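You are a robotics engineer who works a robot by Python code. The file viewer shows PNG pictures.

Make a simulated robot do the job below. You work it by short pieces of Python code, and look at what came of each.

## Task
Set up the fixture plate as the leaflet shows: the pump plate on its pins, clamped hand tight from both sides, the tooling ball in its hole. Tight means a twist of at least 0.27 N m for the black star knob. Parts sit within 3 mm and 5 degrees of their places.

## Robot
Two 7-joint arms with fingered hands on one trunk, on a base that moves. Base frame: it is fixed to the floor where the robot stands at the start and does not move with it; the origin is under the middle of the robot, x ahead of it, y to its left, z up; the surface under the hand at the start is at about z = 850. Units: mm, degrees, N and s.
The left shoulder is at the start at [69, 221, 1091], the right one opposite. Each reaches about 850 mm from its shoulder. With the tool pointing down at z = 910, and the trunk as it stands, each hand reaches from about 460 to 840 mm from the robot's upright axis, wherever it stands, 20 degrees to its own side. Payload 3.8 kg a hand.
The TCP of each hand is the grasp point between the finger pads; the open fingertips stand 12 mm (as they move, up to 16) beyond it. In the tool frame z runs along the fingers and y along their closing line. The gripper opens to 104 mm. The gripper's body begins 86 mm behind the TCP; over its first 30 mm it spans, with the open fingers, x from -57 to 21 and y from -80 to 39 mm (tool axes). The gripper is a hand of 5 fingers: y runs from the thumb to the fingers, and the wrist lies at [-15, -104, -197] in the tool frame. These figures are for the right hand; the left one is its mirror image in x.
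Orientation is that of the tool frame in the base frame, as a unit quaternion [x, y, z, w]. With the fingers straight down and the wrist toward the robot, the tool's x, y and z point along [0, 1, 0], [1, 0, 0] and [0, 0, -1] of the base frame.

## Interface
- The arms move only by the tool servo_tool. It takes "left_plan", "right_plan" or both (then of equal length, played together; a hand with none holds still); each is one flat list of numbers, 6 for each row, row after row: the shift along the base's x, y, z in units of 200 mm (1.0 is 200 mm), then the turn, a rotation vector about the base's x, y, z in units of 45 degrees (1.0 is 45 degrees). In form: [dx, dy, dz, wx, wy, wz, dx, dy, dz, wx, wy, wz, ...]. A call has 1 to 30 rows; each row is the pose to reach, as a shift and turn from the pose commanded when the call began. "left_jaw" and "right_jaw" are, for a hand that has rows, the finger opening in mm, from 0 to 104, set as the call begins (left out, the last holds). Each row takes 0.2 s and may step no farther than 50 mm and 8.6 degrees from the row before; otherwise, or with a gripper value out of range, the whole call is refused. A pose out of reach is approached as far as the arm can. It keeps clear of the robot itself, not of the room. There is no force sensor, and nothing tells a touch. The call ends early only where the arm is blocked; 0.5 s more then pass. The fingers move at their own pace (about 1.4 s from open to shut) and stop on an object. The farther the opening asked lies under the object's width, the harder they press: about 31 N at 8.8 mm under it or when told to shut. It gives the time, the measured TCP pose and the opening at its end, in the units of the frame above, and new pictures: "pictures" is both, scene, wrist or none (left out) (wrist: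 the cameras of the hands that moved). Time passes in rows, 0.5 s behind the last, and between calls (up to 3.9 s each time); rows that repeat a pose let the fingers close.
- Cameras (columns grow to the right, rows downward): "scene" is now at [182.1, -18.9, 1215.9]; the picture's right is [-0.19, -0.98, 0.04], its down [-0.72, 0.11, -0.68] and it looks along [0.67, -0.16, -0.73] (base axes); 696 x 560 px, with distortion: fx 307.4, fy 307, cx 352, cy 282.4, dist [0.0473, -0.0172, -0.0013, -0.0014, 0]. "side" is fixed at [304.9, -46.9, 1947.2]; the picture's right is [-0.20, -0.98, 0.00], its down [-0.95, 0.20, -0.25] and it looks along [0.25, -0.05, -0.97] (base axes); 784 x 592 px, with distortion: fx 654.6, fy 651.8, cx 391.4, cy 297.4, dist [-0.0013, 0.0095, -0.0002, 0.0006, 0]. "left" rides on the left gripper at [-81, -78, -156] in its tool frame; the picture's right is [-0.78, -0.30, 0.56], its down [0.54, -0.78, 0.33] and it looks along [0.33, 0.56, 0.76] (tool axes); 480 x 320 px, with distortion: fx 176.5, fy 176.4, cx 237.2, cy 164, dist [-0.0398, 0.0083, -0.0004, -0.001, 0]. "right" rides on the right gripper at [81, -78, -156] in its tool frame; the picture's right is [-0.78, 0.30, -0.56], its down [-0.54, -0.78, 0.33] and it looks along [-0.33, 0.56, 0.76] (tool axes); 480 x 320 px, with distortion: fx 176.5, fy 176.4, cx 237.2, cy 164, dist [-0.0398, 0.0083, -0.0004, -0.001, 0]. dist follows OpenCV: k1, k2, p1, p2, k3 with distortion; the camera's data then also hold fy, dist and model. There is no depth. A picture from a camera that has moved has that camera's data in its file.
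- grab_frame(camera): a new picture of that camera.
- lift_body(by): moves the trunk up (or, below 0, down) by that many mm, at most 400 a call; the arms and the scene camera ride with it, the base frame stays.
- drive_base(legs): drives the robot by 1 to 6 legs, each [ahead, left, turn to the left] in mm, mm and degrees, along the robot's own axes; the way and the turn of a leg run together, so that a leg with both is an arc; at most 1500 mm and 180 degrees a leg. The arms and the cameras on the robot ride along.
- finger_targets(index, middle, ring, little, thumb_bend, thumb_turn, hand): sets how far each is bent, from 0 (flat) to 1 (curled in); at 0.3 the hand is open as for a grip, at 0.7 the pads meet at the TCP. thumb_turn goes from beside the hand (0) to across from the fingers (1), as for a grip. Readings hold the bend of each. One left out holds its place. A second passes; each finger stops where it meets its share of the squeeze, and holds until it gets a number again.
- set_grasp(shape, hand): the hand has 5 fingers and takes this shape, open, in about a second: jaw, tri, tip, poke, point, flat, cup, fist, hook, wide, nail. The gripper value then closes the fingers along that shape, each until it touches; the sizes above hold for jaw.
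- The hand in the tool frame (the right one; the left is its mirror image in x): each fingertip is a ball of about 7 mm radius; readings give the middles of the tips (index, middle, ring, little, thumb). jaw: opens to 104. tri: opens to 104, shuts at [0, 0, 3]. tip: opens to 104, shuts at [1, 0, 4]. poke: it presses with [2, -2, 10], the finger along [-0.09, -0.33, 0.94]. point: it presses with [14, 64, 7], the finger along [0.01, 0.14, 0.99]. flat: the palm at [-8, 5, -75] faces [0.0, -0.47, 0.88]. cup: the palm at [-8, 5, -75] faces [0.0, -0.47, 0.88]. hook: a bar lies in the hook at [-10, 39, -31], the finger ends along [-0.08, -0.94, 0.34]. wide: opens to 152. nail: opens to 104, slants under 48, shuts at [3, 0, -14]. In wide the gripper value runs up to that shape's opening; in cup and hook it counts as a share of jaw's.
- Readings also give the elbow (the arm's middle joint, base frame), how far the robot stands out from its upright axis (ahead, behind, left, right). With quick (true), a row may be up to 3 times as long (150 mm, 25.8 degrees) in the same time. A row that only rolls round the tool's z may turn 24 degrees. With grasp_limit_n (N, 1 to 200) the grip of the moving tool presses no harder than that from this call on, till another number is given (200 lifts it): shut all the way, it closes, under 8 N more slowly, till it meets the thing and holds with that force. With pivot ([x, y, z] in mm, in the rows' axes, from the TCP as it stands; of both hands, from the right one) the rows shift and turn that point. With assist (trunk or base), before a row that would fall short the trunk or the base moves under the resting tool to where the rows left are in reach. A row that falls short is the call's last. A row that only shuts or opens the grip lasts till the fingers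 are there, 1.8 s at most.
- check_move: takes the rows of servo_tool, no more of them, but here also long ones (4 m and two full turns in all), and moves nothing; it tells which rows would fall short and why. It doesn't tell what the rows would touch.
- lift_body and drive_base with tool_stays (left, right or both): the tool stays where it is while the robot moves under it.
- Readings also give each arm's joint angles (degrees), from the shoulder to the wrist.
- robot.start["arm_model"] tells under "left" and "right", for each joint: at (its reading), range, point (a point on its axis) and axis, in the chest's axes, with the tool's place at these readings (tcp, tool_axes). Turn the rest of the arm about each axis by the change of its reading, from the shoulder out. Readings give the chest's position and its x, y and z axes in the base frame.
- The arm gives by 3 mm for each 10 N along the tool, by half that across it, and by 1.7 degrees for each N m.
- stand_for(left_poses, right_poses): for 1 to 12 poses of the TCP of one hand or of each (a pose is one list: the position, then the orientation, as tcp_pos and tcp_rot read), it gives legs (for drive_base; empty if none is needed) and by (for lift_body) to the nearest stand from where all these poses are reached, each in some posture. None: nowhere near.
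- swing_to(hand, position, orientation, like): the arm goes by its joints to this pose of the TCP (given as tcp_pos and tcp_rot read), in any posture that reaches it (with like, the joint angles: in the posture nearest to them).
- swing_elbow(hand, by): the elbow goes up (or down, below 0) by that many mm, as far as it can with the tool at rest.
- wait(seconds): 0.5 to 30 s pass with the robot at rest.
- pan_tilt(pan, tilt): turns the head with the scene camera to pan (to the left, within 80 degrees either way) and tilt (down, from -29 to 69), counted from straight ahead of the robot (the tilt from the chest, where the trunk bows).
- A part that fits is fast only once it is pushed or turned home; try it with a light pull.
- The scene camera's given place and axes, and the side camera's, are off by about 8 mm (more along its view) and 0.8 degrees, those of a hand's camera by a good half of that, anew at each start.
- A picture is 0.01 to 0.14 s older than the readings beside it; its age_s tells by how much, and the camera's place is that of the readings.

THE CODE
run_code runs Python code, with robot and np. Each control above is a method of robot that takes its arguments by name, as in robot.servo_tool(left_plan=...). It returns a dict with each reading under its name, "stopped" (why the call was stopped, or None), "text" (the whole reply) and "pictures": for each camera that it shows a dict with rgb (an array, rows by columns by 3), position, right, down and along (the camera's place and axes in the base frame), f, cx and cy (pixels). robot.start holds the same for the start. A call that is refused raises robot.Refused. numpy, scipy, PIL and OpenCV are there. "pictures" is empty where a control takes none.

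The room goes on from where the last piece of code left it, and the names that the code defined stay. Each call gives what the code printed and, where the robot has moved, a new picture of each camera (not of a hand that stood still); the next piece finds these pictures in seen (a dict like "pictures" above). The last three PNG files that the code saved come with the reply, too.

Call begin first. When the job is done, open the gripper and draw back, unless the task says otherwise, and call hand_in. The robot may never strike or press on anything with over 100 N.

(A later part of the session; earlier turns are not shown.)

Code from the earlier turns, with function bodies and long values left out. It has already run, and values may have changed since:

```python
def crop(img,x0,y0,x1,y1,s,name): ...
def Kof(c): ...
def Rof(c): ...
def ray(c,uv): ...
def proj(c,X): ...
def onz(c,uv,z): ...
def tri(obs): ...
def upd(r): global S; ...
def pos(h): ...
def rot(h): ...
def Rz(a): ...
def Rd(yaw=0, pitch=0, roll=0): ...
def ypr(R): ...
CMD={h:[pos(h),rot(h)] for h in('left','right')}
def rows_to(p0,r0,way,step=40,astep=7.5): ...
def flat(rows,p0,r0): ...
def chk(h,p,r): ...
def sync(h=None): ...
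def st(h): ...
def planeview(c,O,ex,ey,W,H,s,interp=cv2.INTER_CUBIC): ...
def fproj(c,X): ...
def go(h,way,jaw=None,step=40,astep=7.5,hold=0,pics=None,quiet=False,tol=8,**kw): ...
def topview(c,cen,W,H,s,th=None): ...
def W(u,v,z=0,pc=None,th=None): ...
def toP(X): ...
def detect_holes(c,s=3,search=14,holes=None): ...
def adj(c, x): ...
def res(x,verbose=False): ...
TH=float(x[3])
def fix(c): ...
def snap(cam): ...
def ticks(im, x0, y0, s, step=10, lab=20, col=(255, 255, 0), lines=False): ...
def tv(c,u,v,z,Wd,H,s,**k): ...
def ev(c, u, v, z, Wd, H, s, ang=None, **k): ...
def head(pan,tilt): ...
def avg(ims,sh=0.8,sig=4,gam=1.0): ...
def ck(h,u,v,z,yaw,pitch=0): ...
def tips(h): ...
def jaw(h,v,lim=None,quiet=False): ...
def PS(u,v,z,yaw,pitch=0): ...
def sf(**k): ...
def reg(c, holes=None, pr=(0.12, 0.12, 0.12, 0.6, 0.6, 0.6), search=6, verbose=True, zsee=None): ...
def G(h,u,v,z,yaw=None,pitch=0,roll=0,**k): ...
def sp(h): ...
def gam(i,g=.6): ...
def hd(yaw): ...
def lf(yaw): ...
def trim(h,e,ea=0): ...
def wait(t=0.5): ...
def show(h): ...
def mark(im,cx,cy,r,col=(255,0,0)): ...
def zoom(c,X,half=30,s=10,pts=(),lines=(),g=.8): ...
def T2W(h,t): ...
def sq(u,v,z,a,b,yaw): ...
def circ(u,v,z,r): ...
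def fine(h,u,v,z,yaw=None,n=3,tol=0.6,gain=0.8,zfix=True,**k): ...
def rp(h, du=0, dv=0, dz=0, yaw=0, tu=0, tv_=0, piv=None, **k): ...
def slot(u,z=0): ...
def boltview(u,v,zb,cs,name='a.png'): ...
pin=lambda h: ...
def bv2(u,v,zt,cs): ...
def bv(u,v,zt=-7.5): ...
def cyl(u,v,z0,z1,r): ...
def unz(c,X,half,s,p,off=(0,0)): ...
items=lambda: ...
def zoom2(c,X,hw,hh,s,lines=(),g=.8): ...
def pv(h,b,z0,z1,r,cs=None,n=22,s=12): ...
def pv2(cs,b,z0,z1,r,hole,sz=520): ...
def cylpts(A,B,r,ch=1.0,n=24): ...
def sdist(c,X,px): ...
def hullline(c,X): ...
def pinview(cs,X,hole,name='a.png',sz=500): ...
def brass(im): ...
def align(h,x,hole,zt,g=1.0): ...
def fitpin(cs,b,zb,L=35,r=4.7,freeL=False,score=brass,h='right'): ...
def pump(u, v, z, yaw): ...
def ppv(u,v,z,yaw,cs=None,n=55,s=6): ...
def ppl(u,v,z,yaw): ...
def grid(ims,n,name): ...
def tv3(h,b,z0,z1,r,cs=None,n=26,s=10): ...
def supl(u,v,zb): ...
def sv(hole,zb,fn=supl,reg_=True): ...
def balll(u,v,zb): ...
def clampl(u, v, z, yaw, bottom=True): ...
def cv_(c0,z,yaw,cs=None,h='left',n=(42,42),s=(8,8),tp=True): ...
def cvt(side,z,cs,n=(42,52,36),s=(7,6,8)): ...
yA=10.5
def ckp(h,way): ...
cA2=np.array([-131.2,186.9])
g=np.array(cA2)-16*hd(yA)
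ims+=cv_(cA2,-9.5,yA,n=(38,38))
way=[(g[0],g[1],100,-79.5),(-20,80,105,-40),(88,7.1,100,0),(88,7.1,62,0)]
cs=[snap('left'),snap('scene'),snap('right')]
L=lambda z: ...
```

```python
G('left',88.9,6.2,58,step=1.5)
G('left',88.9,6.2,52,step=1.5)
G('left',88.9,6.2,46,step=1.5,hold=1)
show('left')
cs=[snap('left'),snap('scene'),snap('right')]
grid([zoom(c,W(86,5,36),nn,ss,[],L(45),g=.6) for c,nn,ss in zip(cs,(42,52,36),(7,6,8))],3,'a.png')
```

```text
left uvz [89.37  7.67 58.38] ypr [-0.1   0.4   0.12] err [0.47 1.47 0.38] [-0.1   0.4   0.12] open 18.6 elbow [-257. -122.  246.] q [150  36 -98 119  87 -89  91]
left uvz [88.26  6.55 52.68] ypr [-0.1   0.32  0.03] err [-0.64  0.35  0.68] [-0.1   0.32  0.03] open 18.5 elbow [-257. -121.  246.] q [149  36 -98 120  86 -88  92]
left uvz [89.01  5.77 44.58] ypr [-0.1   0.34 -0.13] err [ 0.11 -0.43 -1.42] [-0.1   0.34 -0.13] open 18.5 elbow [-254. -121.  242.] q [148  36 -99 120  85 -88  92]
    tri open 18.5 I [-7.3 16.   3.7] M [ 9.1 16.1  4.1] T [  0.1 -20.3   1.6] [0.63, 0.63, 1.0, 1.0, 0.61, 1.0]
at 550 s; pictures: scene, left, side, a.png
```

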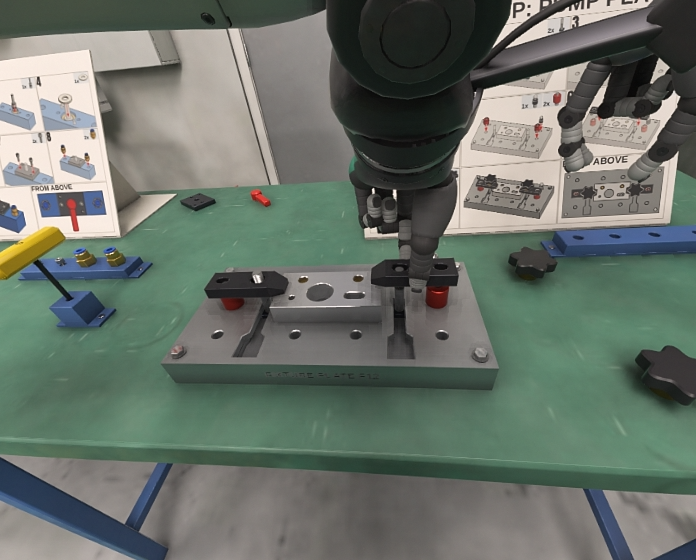

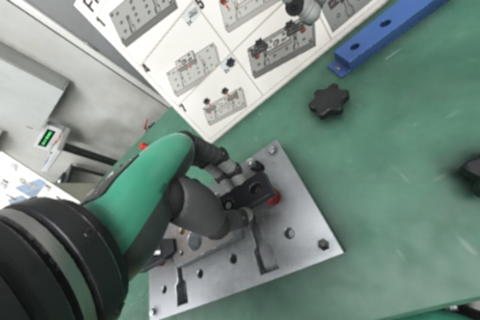

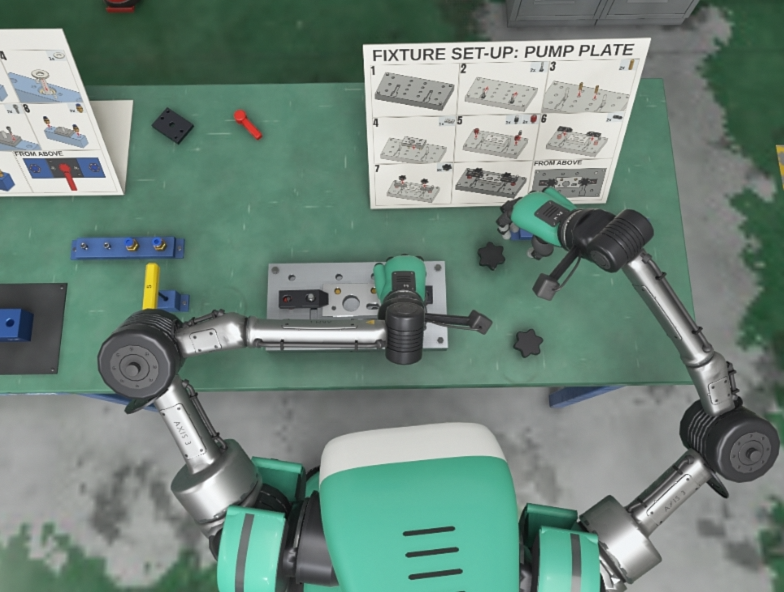

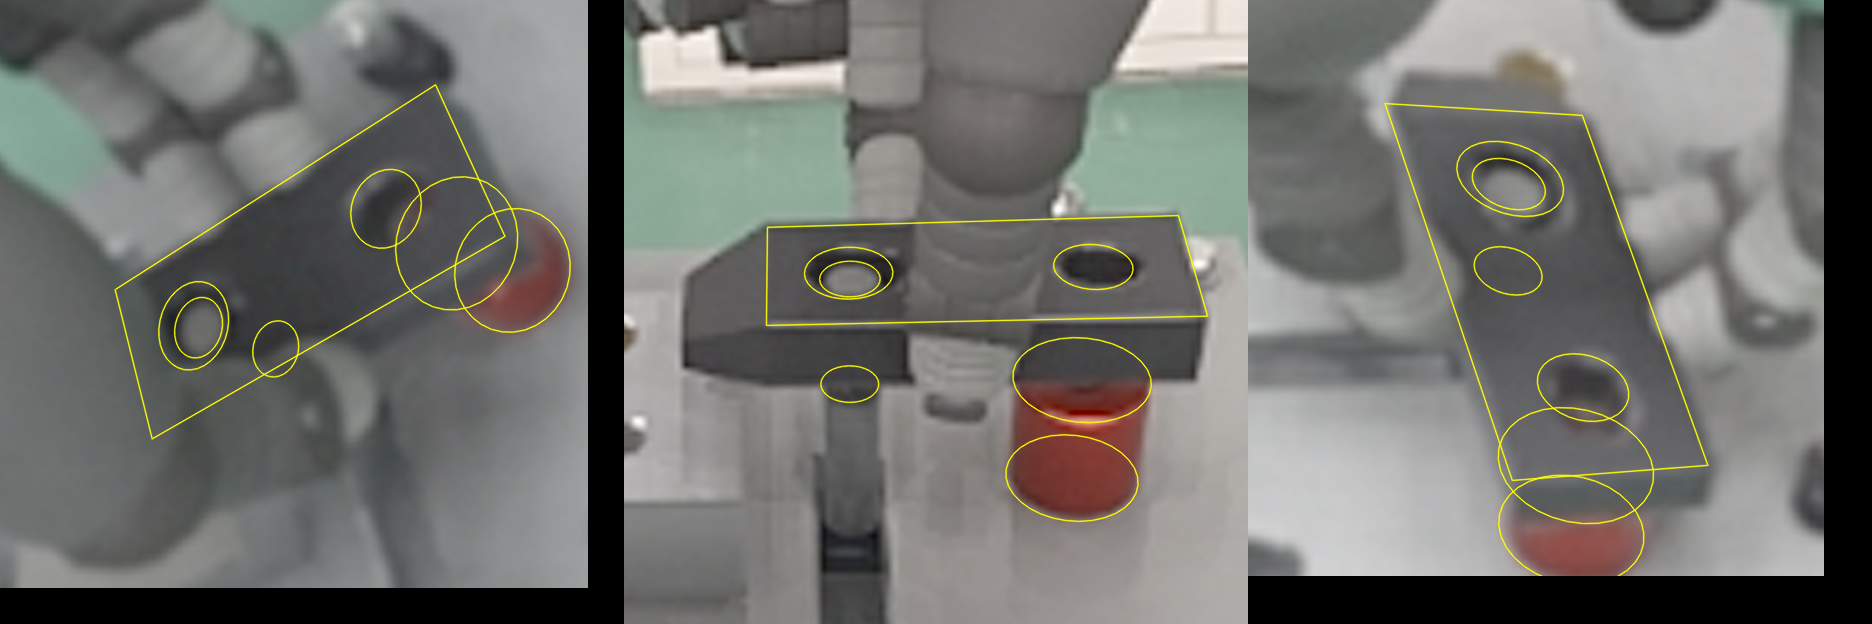

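```python
G('left',88.7,6.4,40,step=1.5)
G('left',88.7,6.4,34.6,step=1.2,hold=1)
show('left')
cs=[snap('left'),snap('scene'),snap('right')]
grid([zoom(c,W(88,12,28),nn,ss,[],clampl(72,5,34,90),g=.6) for c,nn,ss in zip(cs,(42,52,36),(7,6,8))],3,'a.png')
```

```text
left uvz [87.95  8.22 41.18] ypr [-0.26  0.23  0.1 ] err [-0.75  1.82  1.18] [-0.26  0.23  0.1 ] open 18.5 elbow [-253. -119.  241.] q [148  36 -99 121  85 -88  93]
left uvz [87.87  6.47 35.18] ypr [-0.19  0.34 -0.13] err [-0.83  0.07  0.58] [-0.19  0.34 -0.13] open 18.5 elbow [-256. -117.  241.] q [147  36 -99 121  84 -88  93]
    tri open 18.5 I [-7.3 16.   3.7] M [ 9.1 16.1  4.1] T [  0.1 -20.3   1.6] [0.63, 0.63, 1.0, 1.0, 0.61, 1.0]
at 552 s; pictures: scene, left, side, a.png
```

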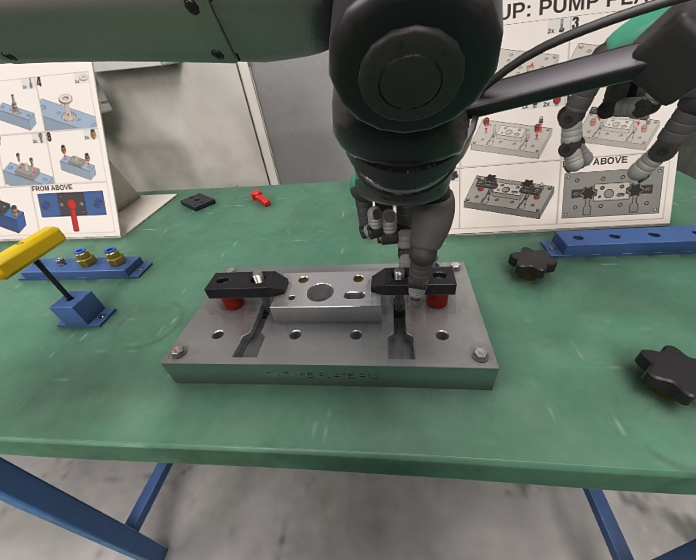

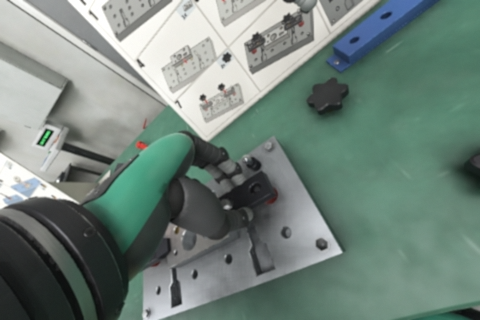

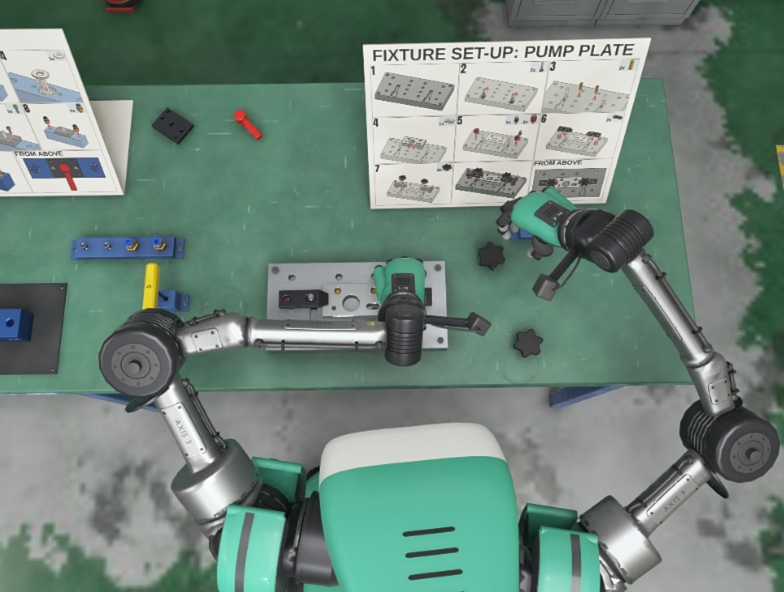

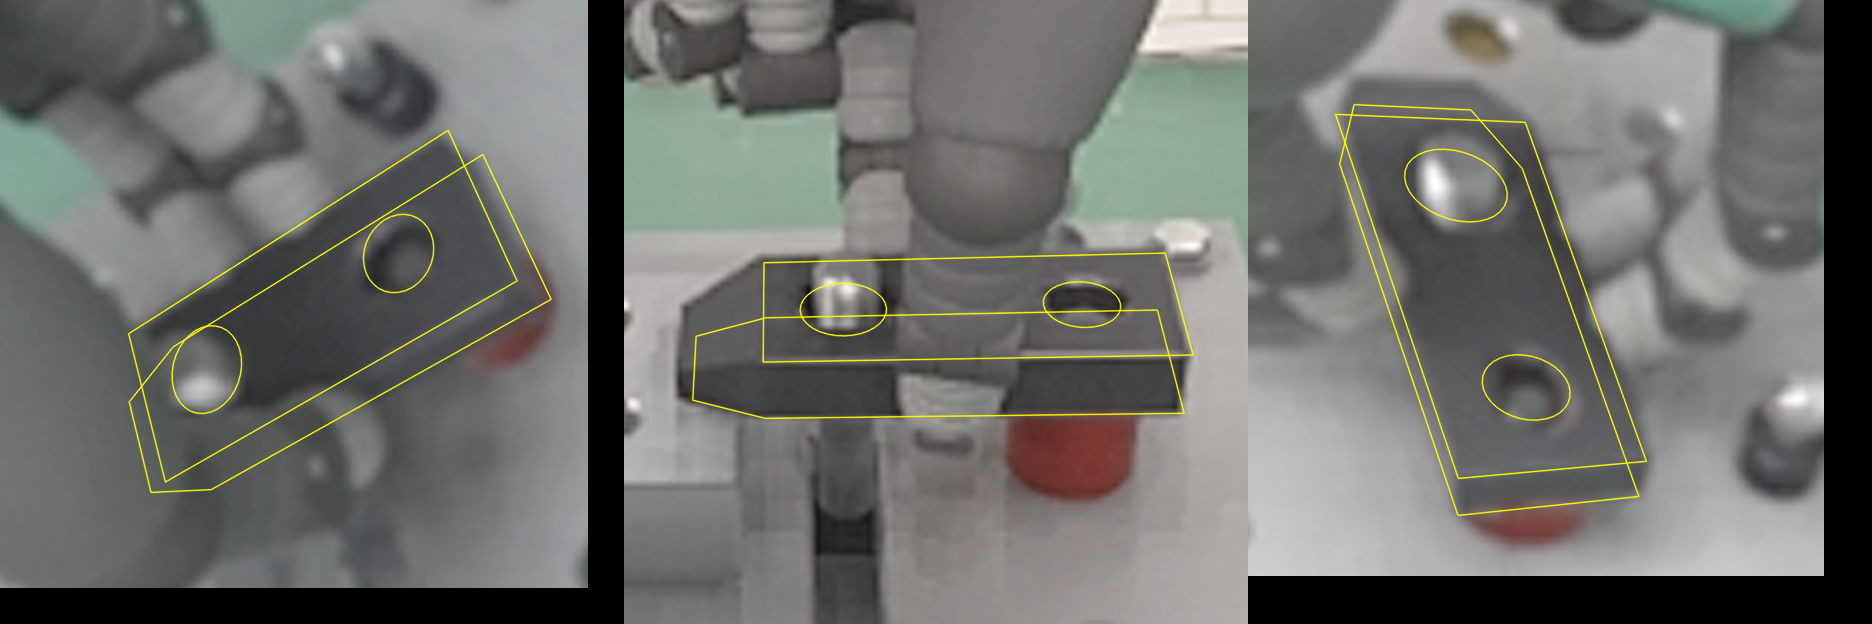

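```python
G('left',88.7,6.4,34.0,step=1.2)
jaw('left',42)
G('left',88.7,6.0,70,step=8)
G('left',88.7,6.0,105,step=20)
if ckp('left',[(-20,40,110,-30),(-140,60,110,-60)]):
    G('left',-20,40,110,yaw=-30,step=30)
    G('left',-140,60,110,yaw=-60,step=30)
cs=[snap('left'),snap('scene'),snap('right')]
ims=[zoom(c,W(88,12,28),nn,ss,[],clampl(72,5,34,90),g=.6) for c,nn,ss in zip(cs[1:],(52,36),(6,8))]
ims+=[zoom(cs[1],W(-88,12,28),52,6,[],clampl(-72,5,34,-90),g=.6)]
grid(ims,3,'a.png')
```

```text
left uvz [87.95  6.59 35.08] ypr [-0.1   0.34 -0.13] err [-0.75  0.19  1.08] [-0.1   0.34 -0.13] open 18.5 elbow [-256. -117.  241.] q [147  36 -99 121  84 -88  93]
tri 42 -> 41.6 [[-8.4, 27.4, 4.0], [9.5, 28.3, 4.6], [25.0, -6.9, -55.4], [37.4, -8.8, -62.1], [-0.1, -29.9, 2.4]] [0.54, 0.54, 0.95, 0.97, 0.54, 1.0] {} None
left uvz [88.44  8.31 70.38] ypr [-0.19  0.32  0.03] err [-0.26  2.31  0.38] [-0.19  0.32  0.03] open 41.6 elbow [-255. -125.  250.] q [151  35 -97 118  88 -90  90]
left uvz [ 87.98   8.02 104.88] ypr [-0.26  0.18 -0.15] err [-0.72  2.02 -0.12] [-0.26  0.18 -0.15] open 41.6 elbow [-250. -131.  260.] q [153  35 -94 114  92 -93  86]
every row is in reach
left uvz [-21.45  40.93 111.08] ypr [-30.1    0.46   0.17] err [-1.45  0.93  1.08] [-0.1   0.46  0.17] open 41.6 elbow [-365. -175.  186.] q [148  62 -92 117  97 -79  37]
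left uvz [-139.85   60.37  109.88] ypr [-60.16   0.43  -0.19] err [ 0.15  0.37 -0.12] [-0.16  0.43 -0.19] open 41.6 elbow [-403. -214.  140.] q [140  76 -86 103 117 -84 -17]
at 559 s; pictures: scene, left, side, a.png
```

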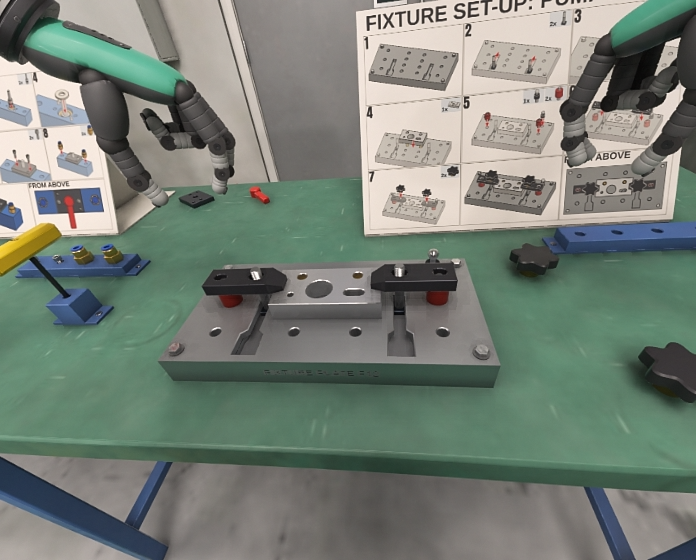

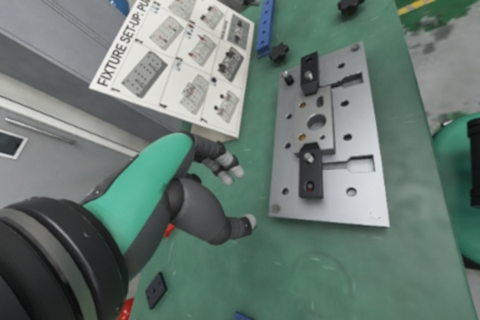

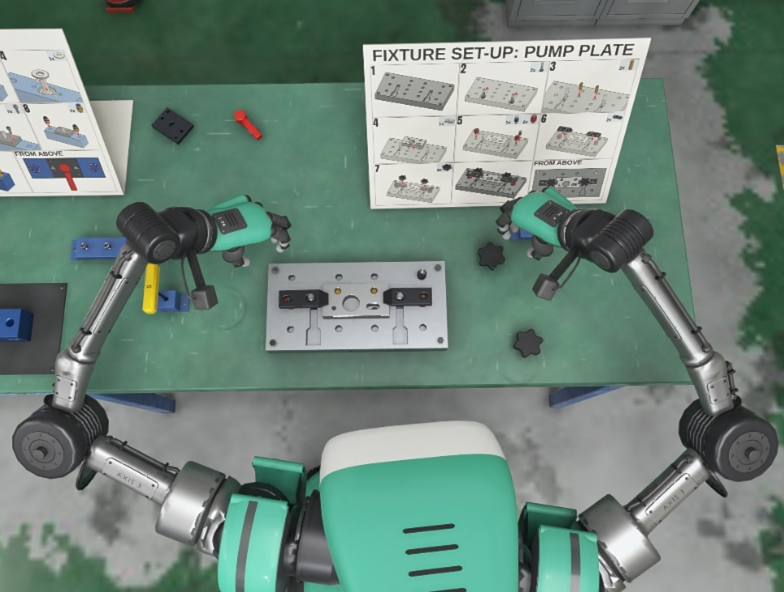

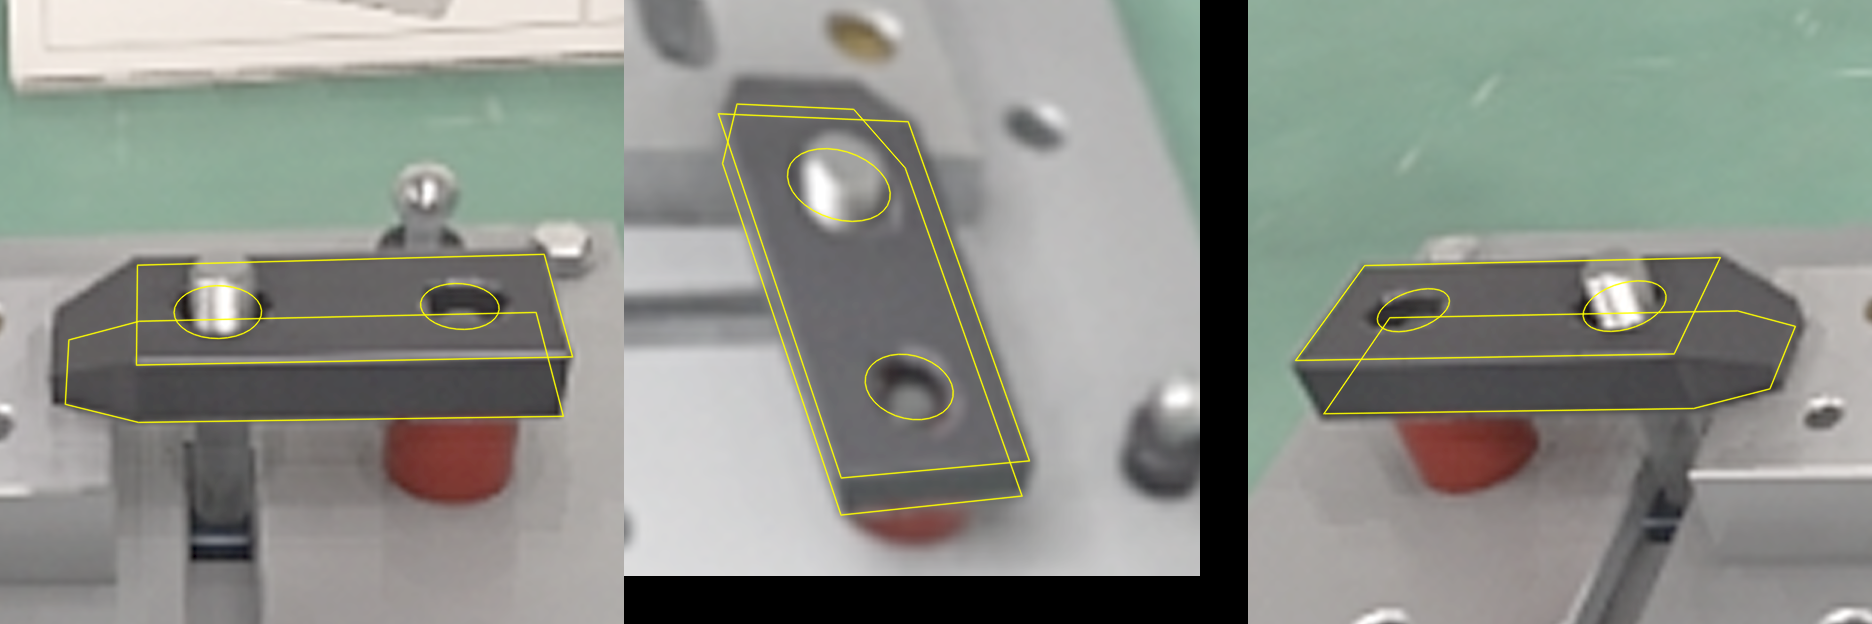

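```python
head(-12,18)
cS=snap('scene');cR=snap('right');cO=snap('side')
ims=[]
for k in [(229,84),(282,-69)]:
    for c in (cS,cR,cO):
        ims.append(gam(tv(c,k[0],k[1],-5,80,80,7),.6))
grid(ims,3,'a.png')
ims=[gam(ev(c,k[0],k[1],-15,80,60,7),.6) for k in [(229,84),(282,-69)] for c in (cS,cR)]
grid(ims,2,'b.png')
print(toP(cS['position']),toP(cR['position']))
```

```text
[ 111.96 -237.95  217.42] [252.91 -42.13 269.98]
at 560 s; pictures: scene, side, a.png, b.png
```

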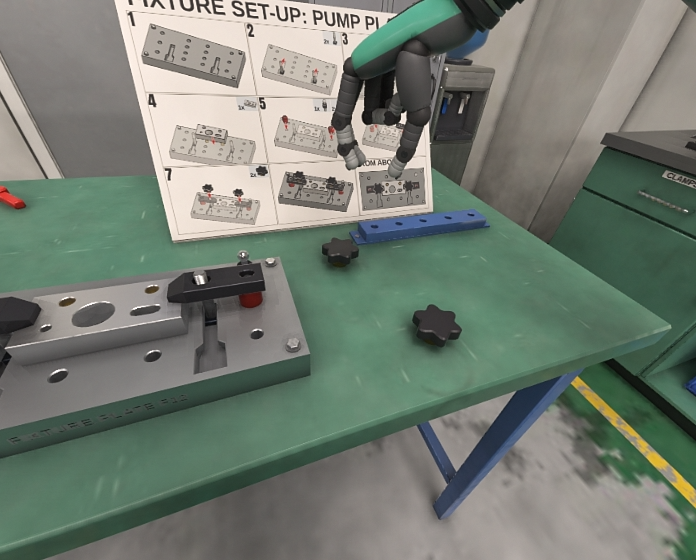

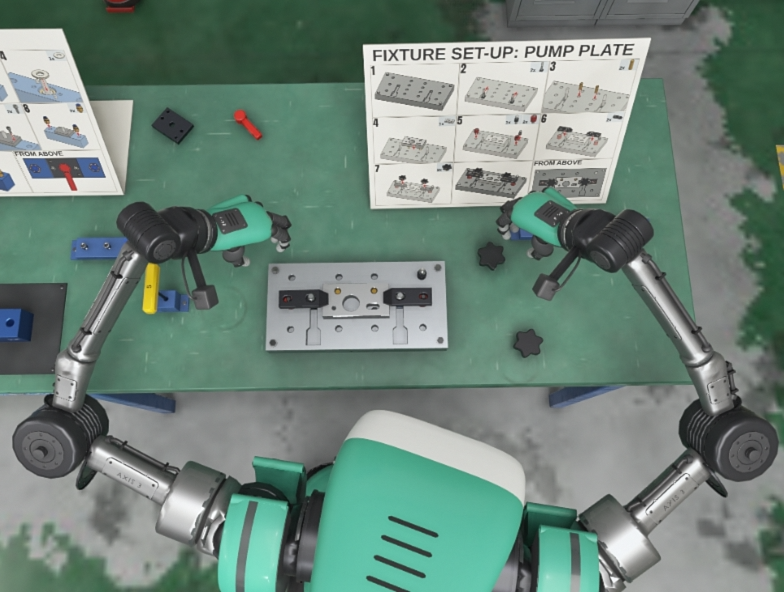

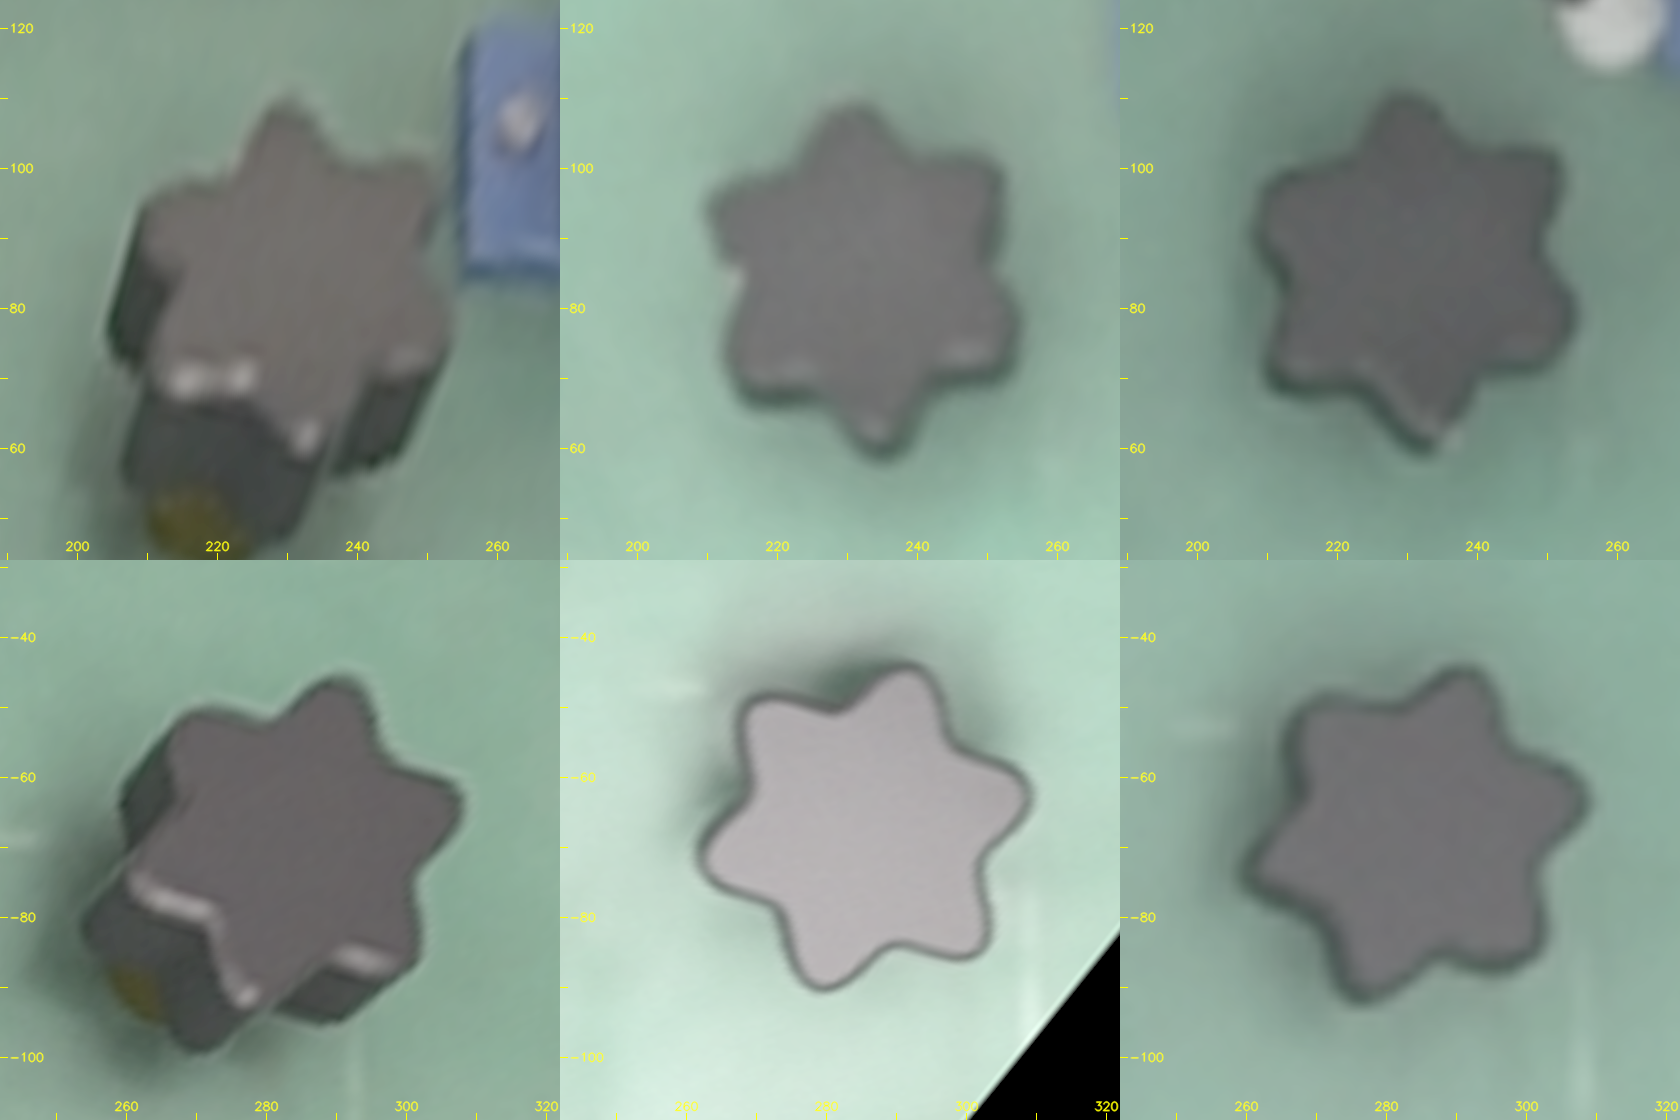

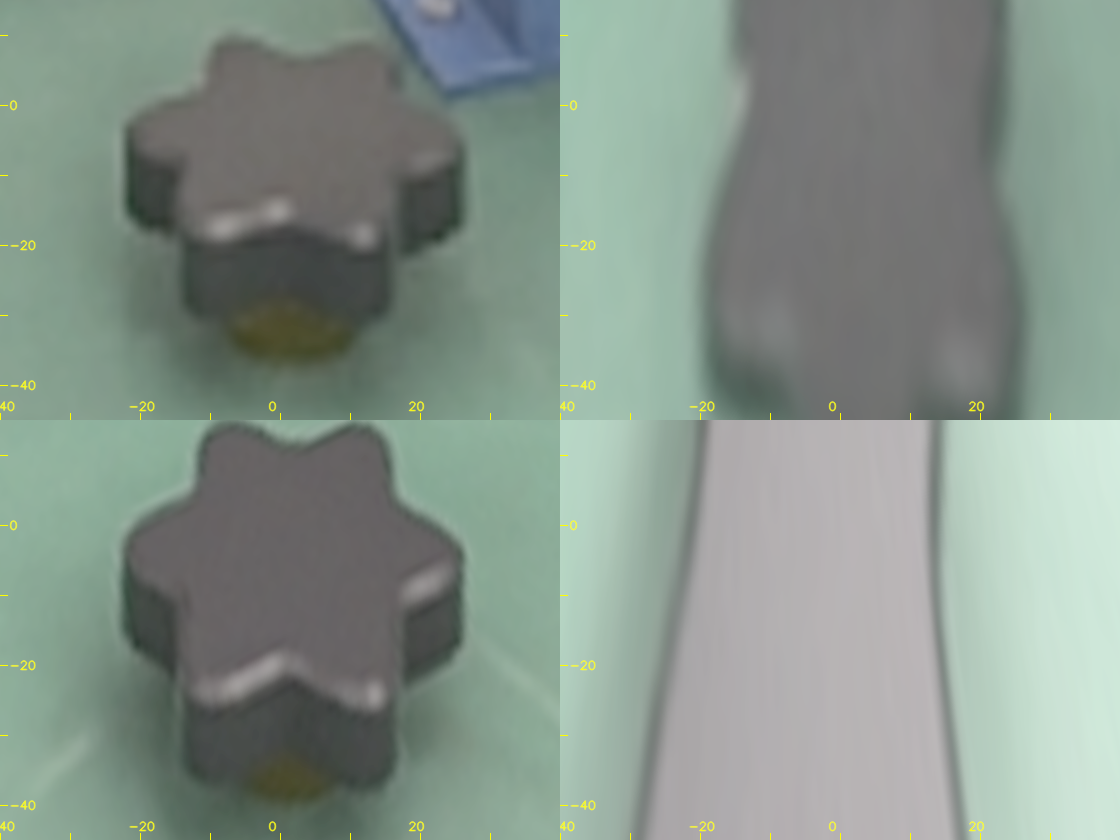

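```python
def ck2(h,way):
    rows=[(W(*w[:3]),Rd(TH+w[3])) for w in way]
    r=robot.check_move(**{h+'_plan':flat(rows,*CMD[h])});print(h,way[0],'->',way[-1],':',r['text'].split('\n')[0][:420]);return r
for u in (72,-72):
    ck2('right',[(u,5,100,40),(u,5,68,40)]+[(u,5,68,y) for y in range(50,170,10)])
    ck2('right',[(u,5,100,40),(u,5,68,40)]+[(u,5,68,y) for y in range(30,-90,-10)])
for u in (72,-72):
    ck2('left',[(u,5,100,-40),(u,5,68,-40)]+[(u,5,68,y) for y in range(-50,-170,-10)])
    ck2('left',[(u,5,100,-40),(u,5,68,-40)]+[(u,5,68,y) for y in range(-30,90,10)])
```

```text
right (72, 5, 100, 40) -> (72, 5, 68, 160) : every row is in reach
right (72, 5, 100, 40) -> (72, 5, 68, -80) : every row is in reach
right (-72, 5, 100, 40) -> (-72, 5, 68, 160) : right hand would fall short: row 13, 14 (row 13: joint 2 at its end (1 is at the shoulder); short by 2.0 mm and 12.0 degrees; no clear posture reaches the last pose from here; it does with the base 71.0 mm ahead and 71.0 to the left; it does with the tool turned by [26.0, -15.0, 0.0] degrees about the base axes; with assist the robot looks for a place from which the rows are in reach)
right (-72, 5, 100, 40) -> (-72, 5, 68, -80) : right hand would fall short: row 11, 12, 13, 14 (row 11: joint 2 at its end (1 is at the shoulder); short by 1.0 mm and 9.0 degrees; no clear posture reaches the last pose from here; it does with the base 0.0 mm ahead and 100.0 to the left; it does with the tool turned by [30.0, 0.0, 0.0] degrees about the base axes; with assist the robot looks for a place from which the rows are in reach)
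left (72, 5, 100, -40) -> (72, 5, 68, -160) : every row is in reach
left (72, 5, 100, -40) -> (72, 5, 68, 80) : every row is in reach
left (-72, 5, 100, -40) -> (-72, 5, 68, -160) : every row is in reach
left (-72, 5, 100, -40) -> (-72, 5, 68, 80) : every row is in reach
at 560 s; pictures: scene, side
```

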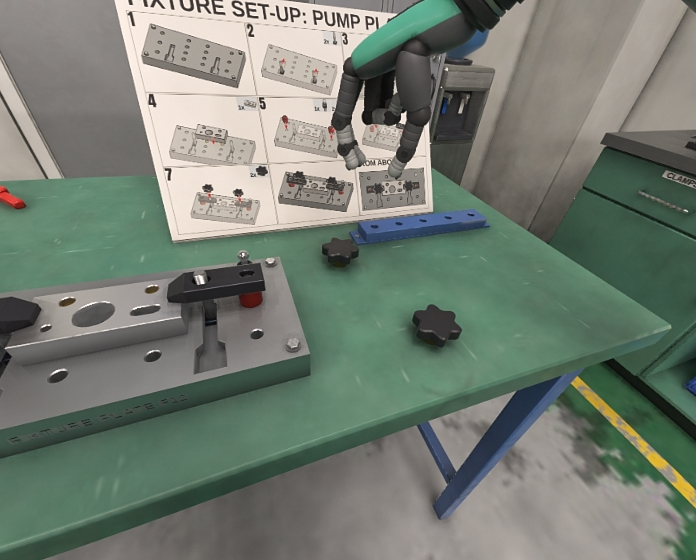

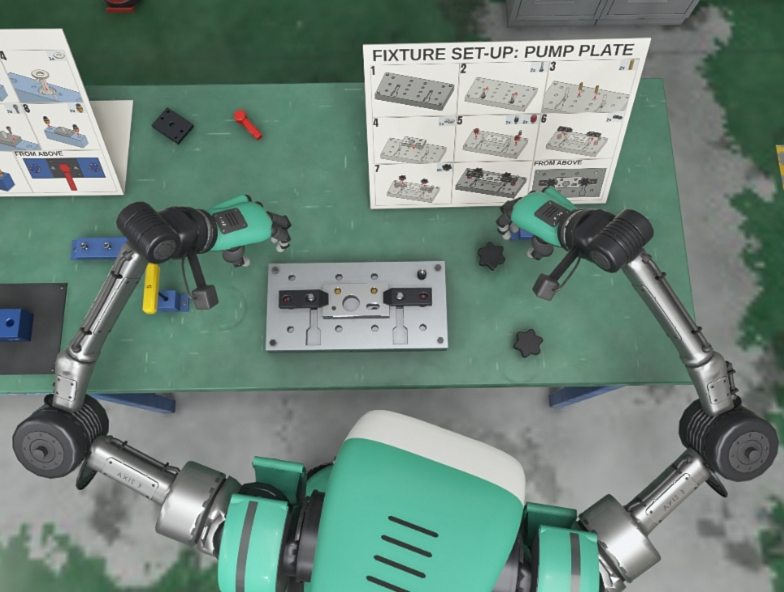

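```python
def starl(u,v,z,a,R=24.5,r=17.7):
    t=np.arange(0,361,5.);rr=(R+r)/2+(R-r)/2*np.cos(np.radians(6*(t-a)))
    return W(u-rr*np.sin(np.radians(t)),v+rr*np.cos(np.radians(t)),z)
def kv(k,z,a,h='right',cs=None,n=(42,42),s=(8,8),th=13):
    cs=cs or [snap(h),snap('scene')]
    return [zoom(c,W(*k,z-6),nn,ss,[(T2W(h,tips(h)[i]),7) for i in(0,1,4)],[starl(*k,z,a)],g=.6) for c,nn,ss in zip(cs,n,s)]
k1=np.array([231.5,85.]);a1=3.5
jaw('right',64)
G('right',*k1,60,yaw=33.5,step=20)
G('right',*k1,18,step=10,hold=1)
grid(kv(k1,-5,a1),2,'a.png')
```

```text
tri 64 -> 62.2 [[9.0, 38.6, 4.9], [-9.1, 38.6, 3.9], [-24.5, -6.8, -55.4], [-36.0, -7.6, -61.7], [-0.6, -39.1, 3.2]] [0.46, 0.45, 0.95, 0.96, 0.47, 1.0] {} None
right uvz [230.74  86.14  59.88] ypr [33.77 -0.35 -0.09] err [-0.76  1.14 -0.12] [ 0.27 -0.35 -0.09] open 62.2 elbow [ 507. -221.  140.] q [121  43 -75  97  92 -75  13]
right uvz [231.33  84.63  19.28] ypr [33.77 -0.19 -0.13] err [-0.17 -0.37  1.28] [ 0.27 -0.19 -0.13] open 62.2 elbow [ 516. -227.  126.] q [117  45 -77 101  89 -70  14]
at 565 s; pictures: scene, right, side, a.png
```

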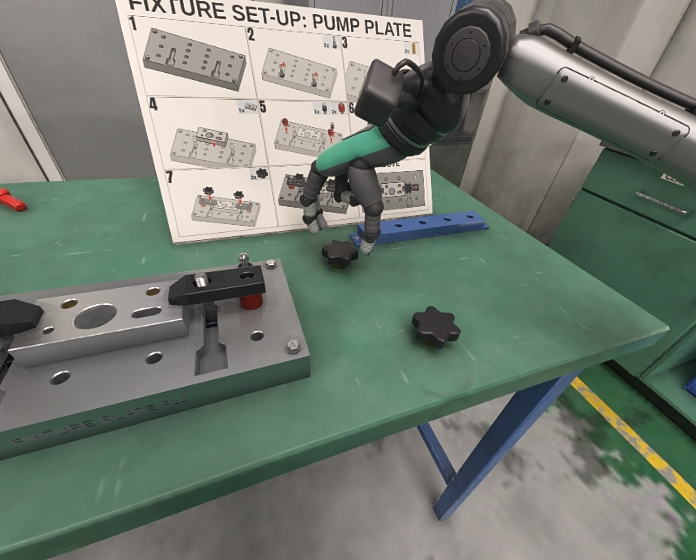

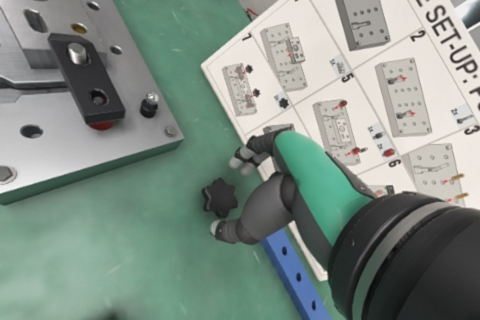

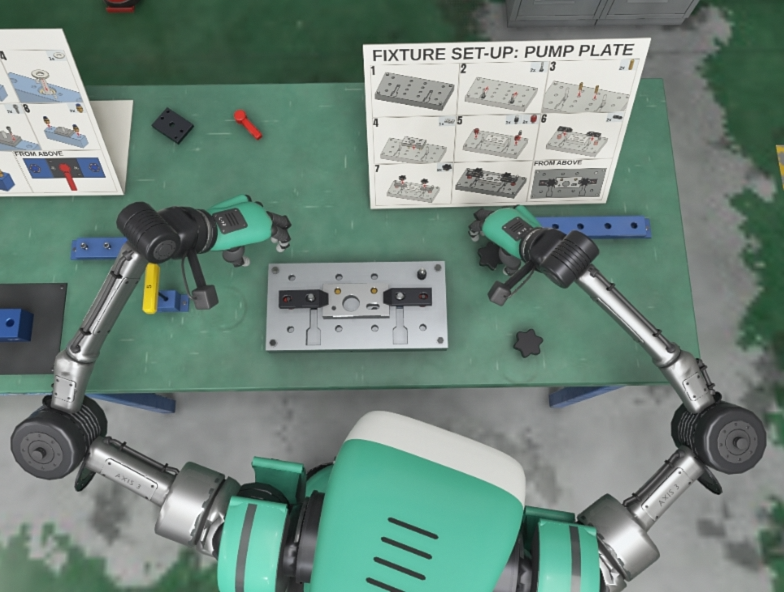

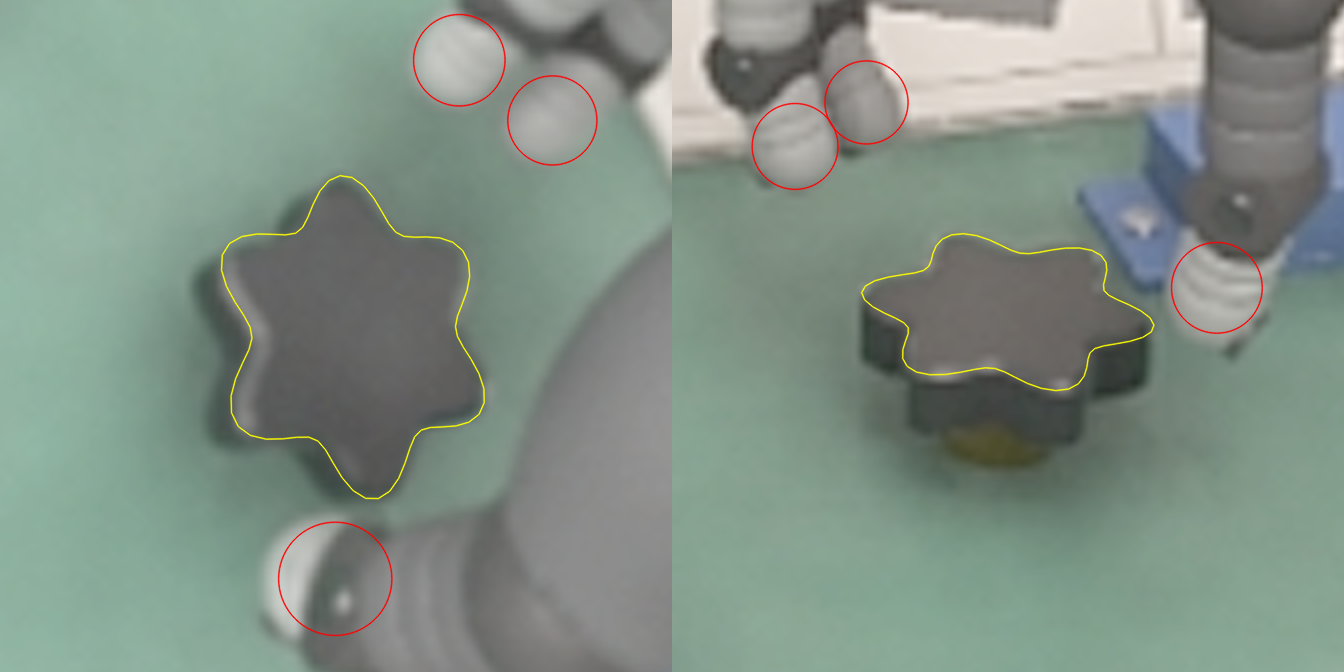

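```python
G('right',*(k1+0.5*hd(33.5)),-8,step=5,hold=1)
ims=kv(k1,-5,a1,n=(36,36))
jaw('right',0,lim=6);jaw('right',0,lim=18)
ims+=kv(k1,-5,a1,n=(36,36))
G('right',*(k1+0.5*hd(33.5)),2,step=3,hold=1)
ims+=kv(k1,5,a1,n=(36,36))
show('right')
grid([ims[i] for i in (0,2,4,1,3,5)],3,'a.png')
```

```text
right uvz [232.42  85.34  -6.52] ypr [33.77 -0.19 -0.13] err [ 1.19 -0.08  1.48] [ 0.27 -0.19 -0.13] open 62.2 elbow [ 517. -231.  110.] q [114  46 -78 103  86 -68  15]
tri 0 -> 36.1 [[9.7, 25.5, 4.5], [-8.4, 24.8, 5.0], [-25.3, -6.8, -57.3], [-36.3, -8.2, -63.7], [0.9, -28.6, 2.9]] [0.56, 0.57, 0.97, 0.98, 0.55, 1.0] {} None
tri 0 -> 33.2 [[9.6, 24.0, 3.8], [-9.5, 23.6, 3.4], [-24.9, -6.9, -64.0], [-37.3, -5.9, -68.5], [-0.3, -26.8, 3.2]] [0.57, 0.58, 1.0, 1.0, 0.55, 1.0] {} None
right uvz [231.    85.28   2.68] ypr [33.87 -0.19 -0.13] err [-0.22 -0.14  0.68] [ 0.37 -0.19 -0.13] open 32.7 elbow [ 517. -224.  112.] q [115  46 -77 102  87 -69  15]
    tri open 32.7 I [ 9.6 24.   3.8] M [-9.5 23.6  3.4] T [ -0.3 -26.8   3.2] [0.57, 0.58, 1.0, 1.0, 0.55, 1.0]
at 570 s; pictures: scene, right, side, a.png
```

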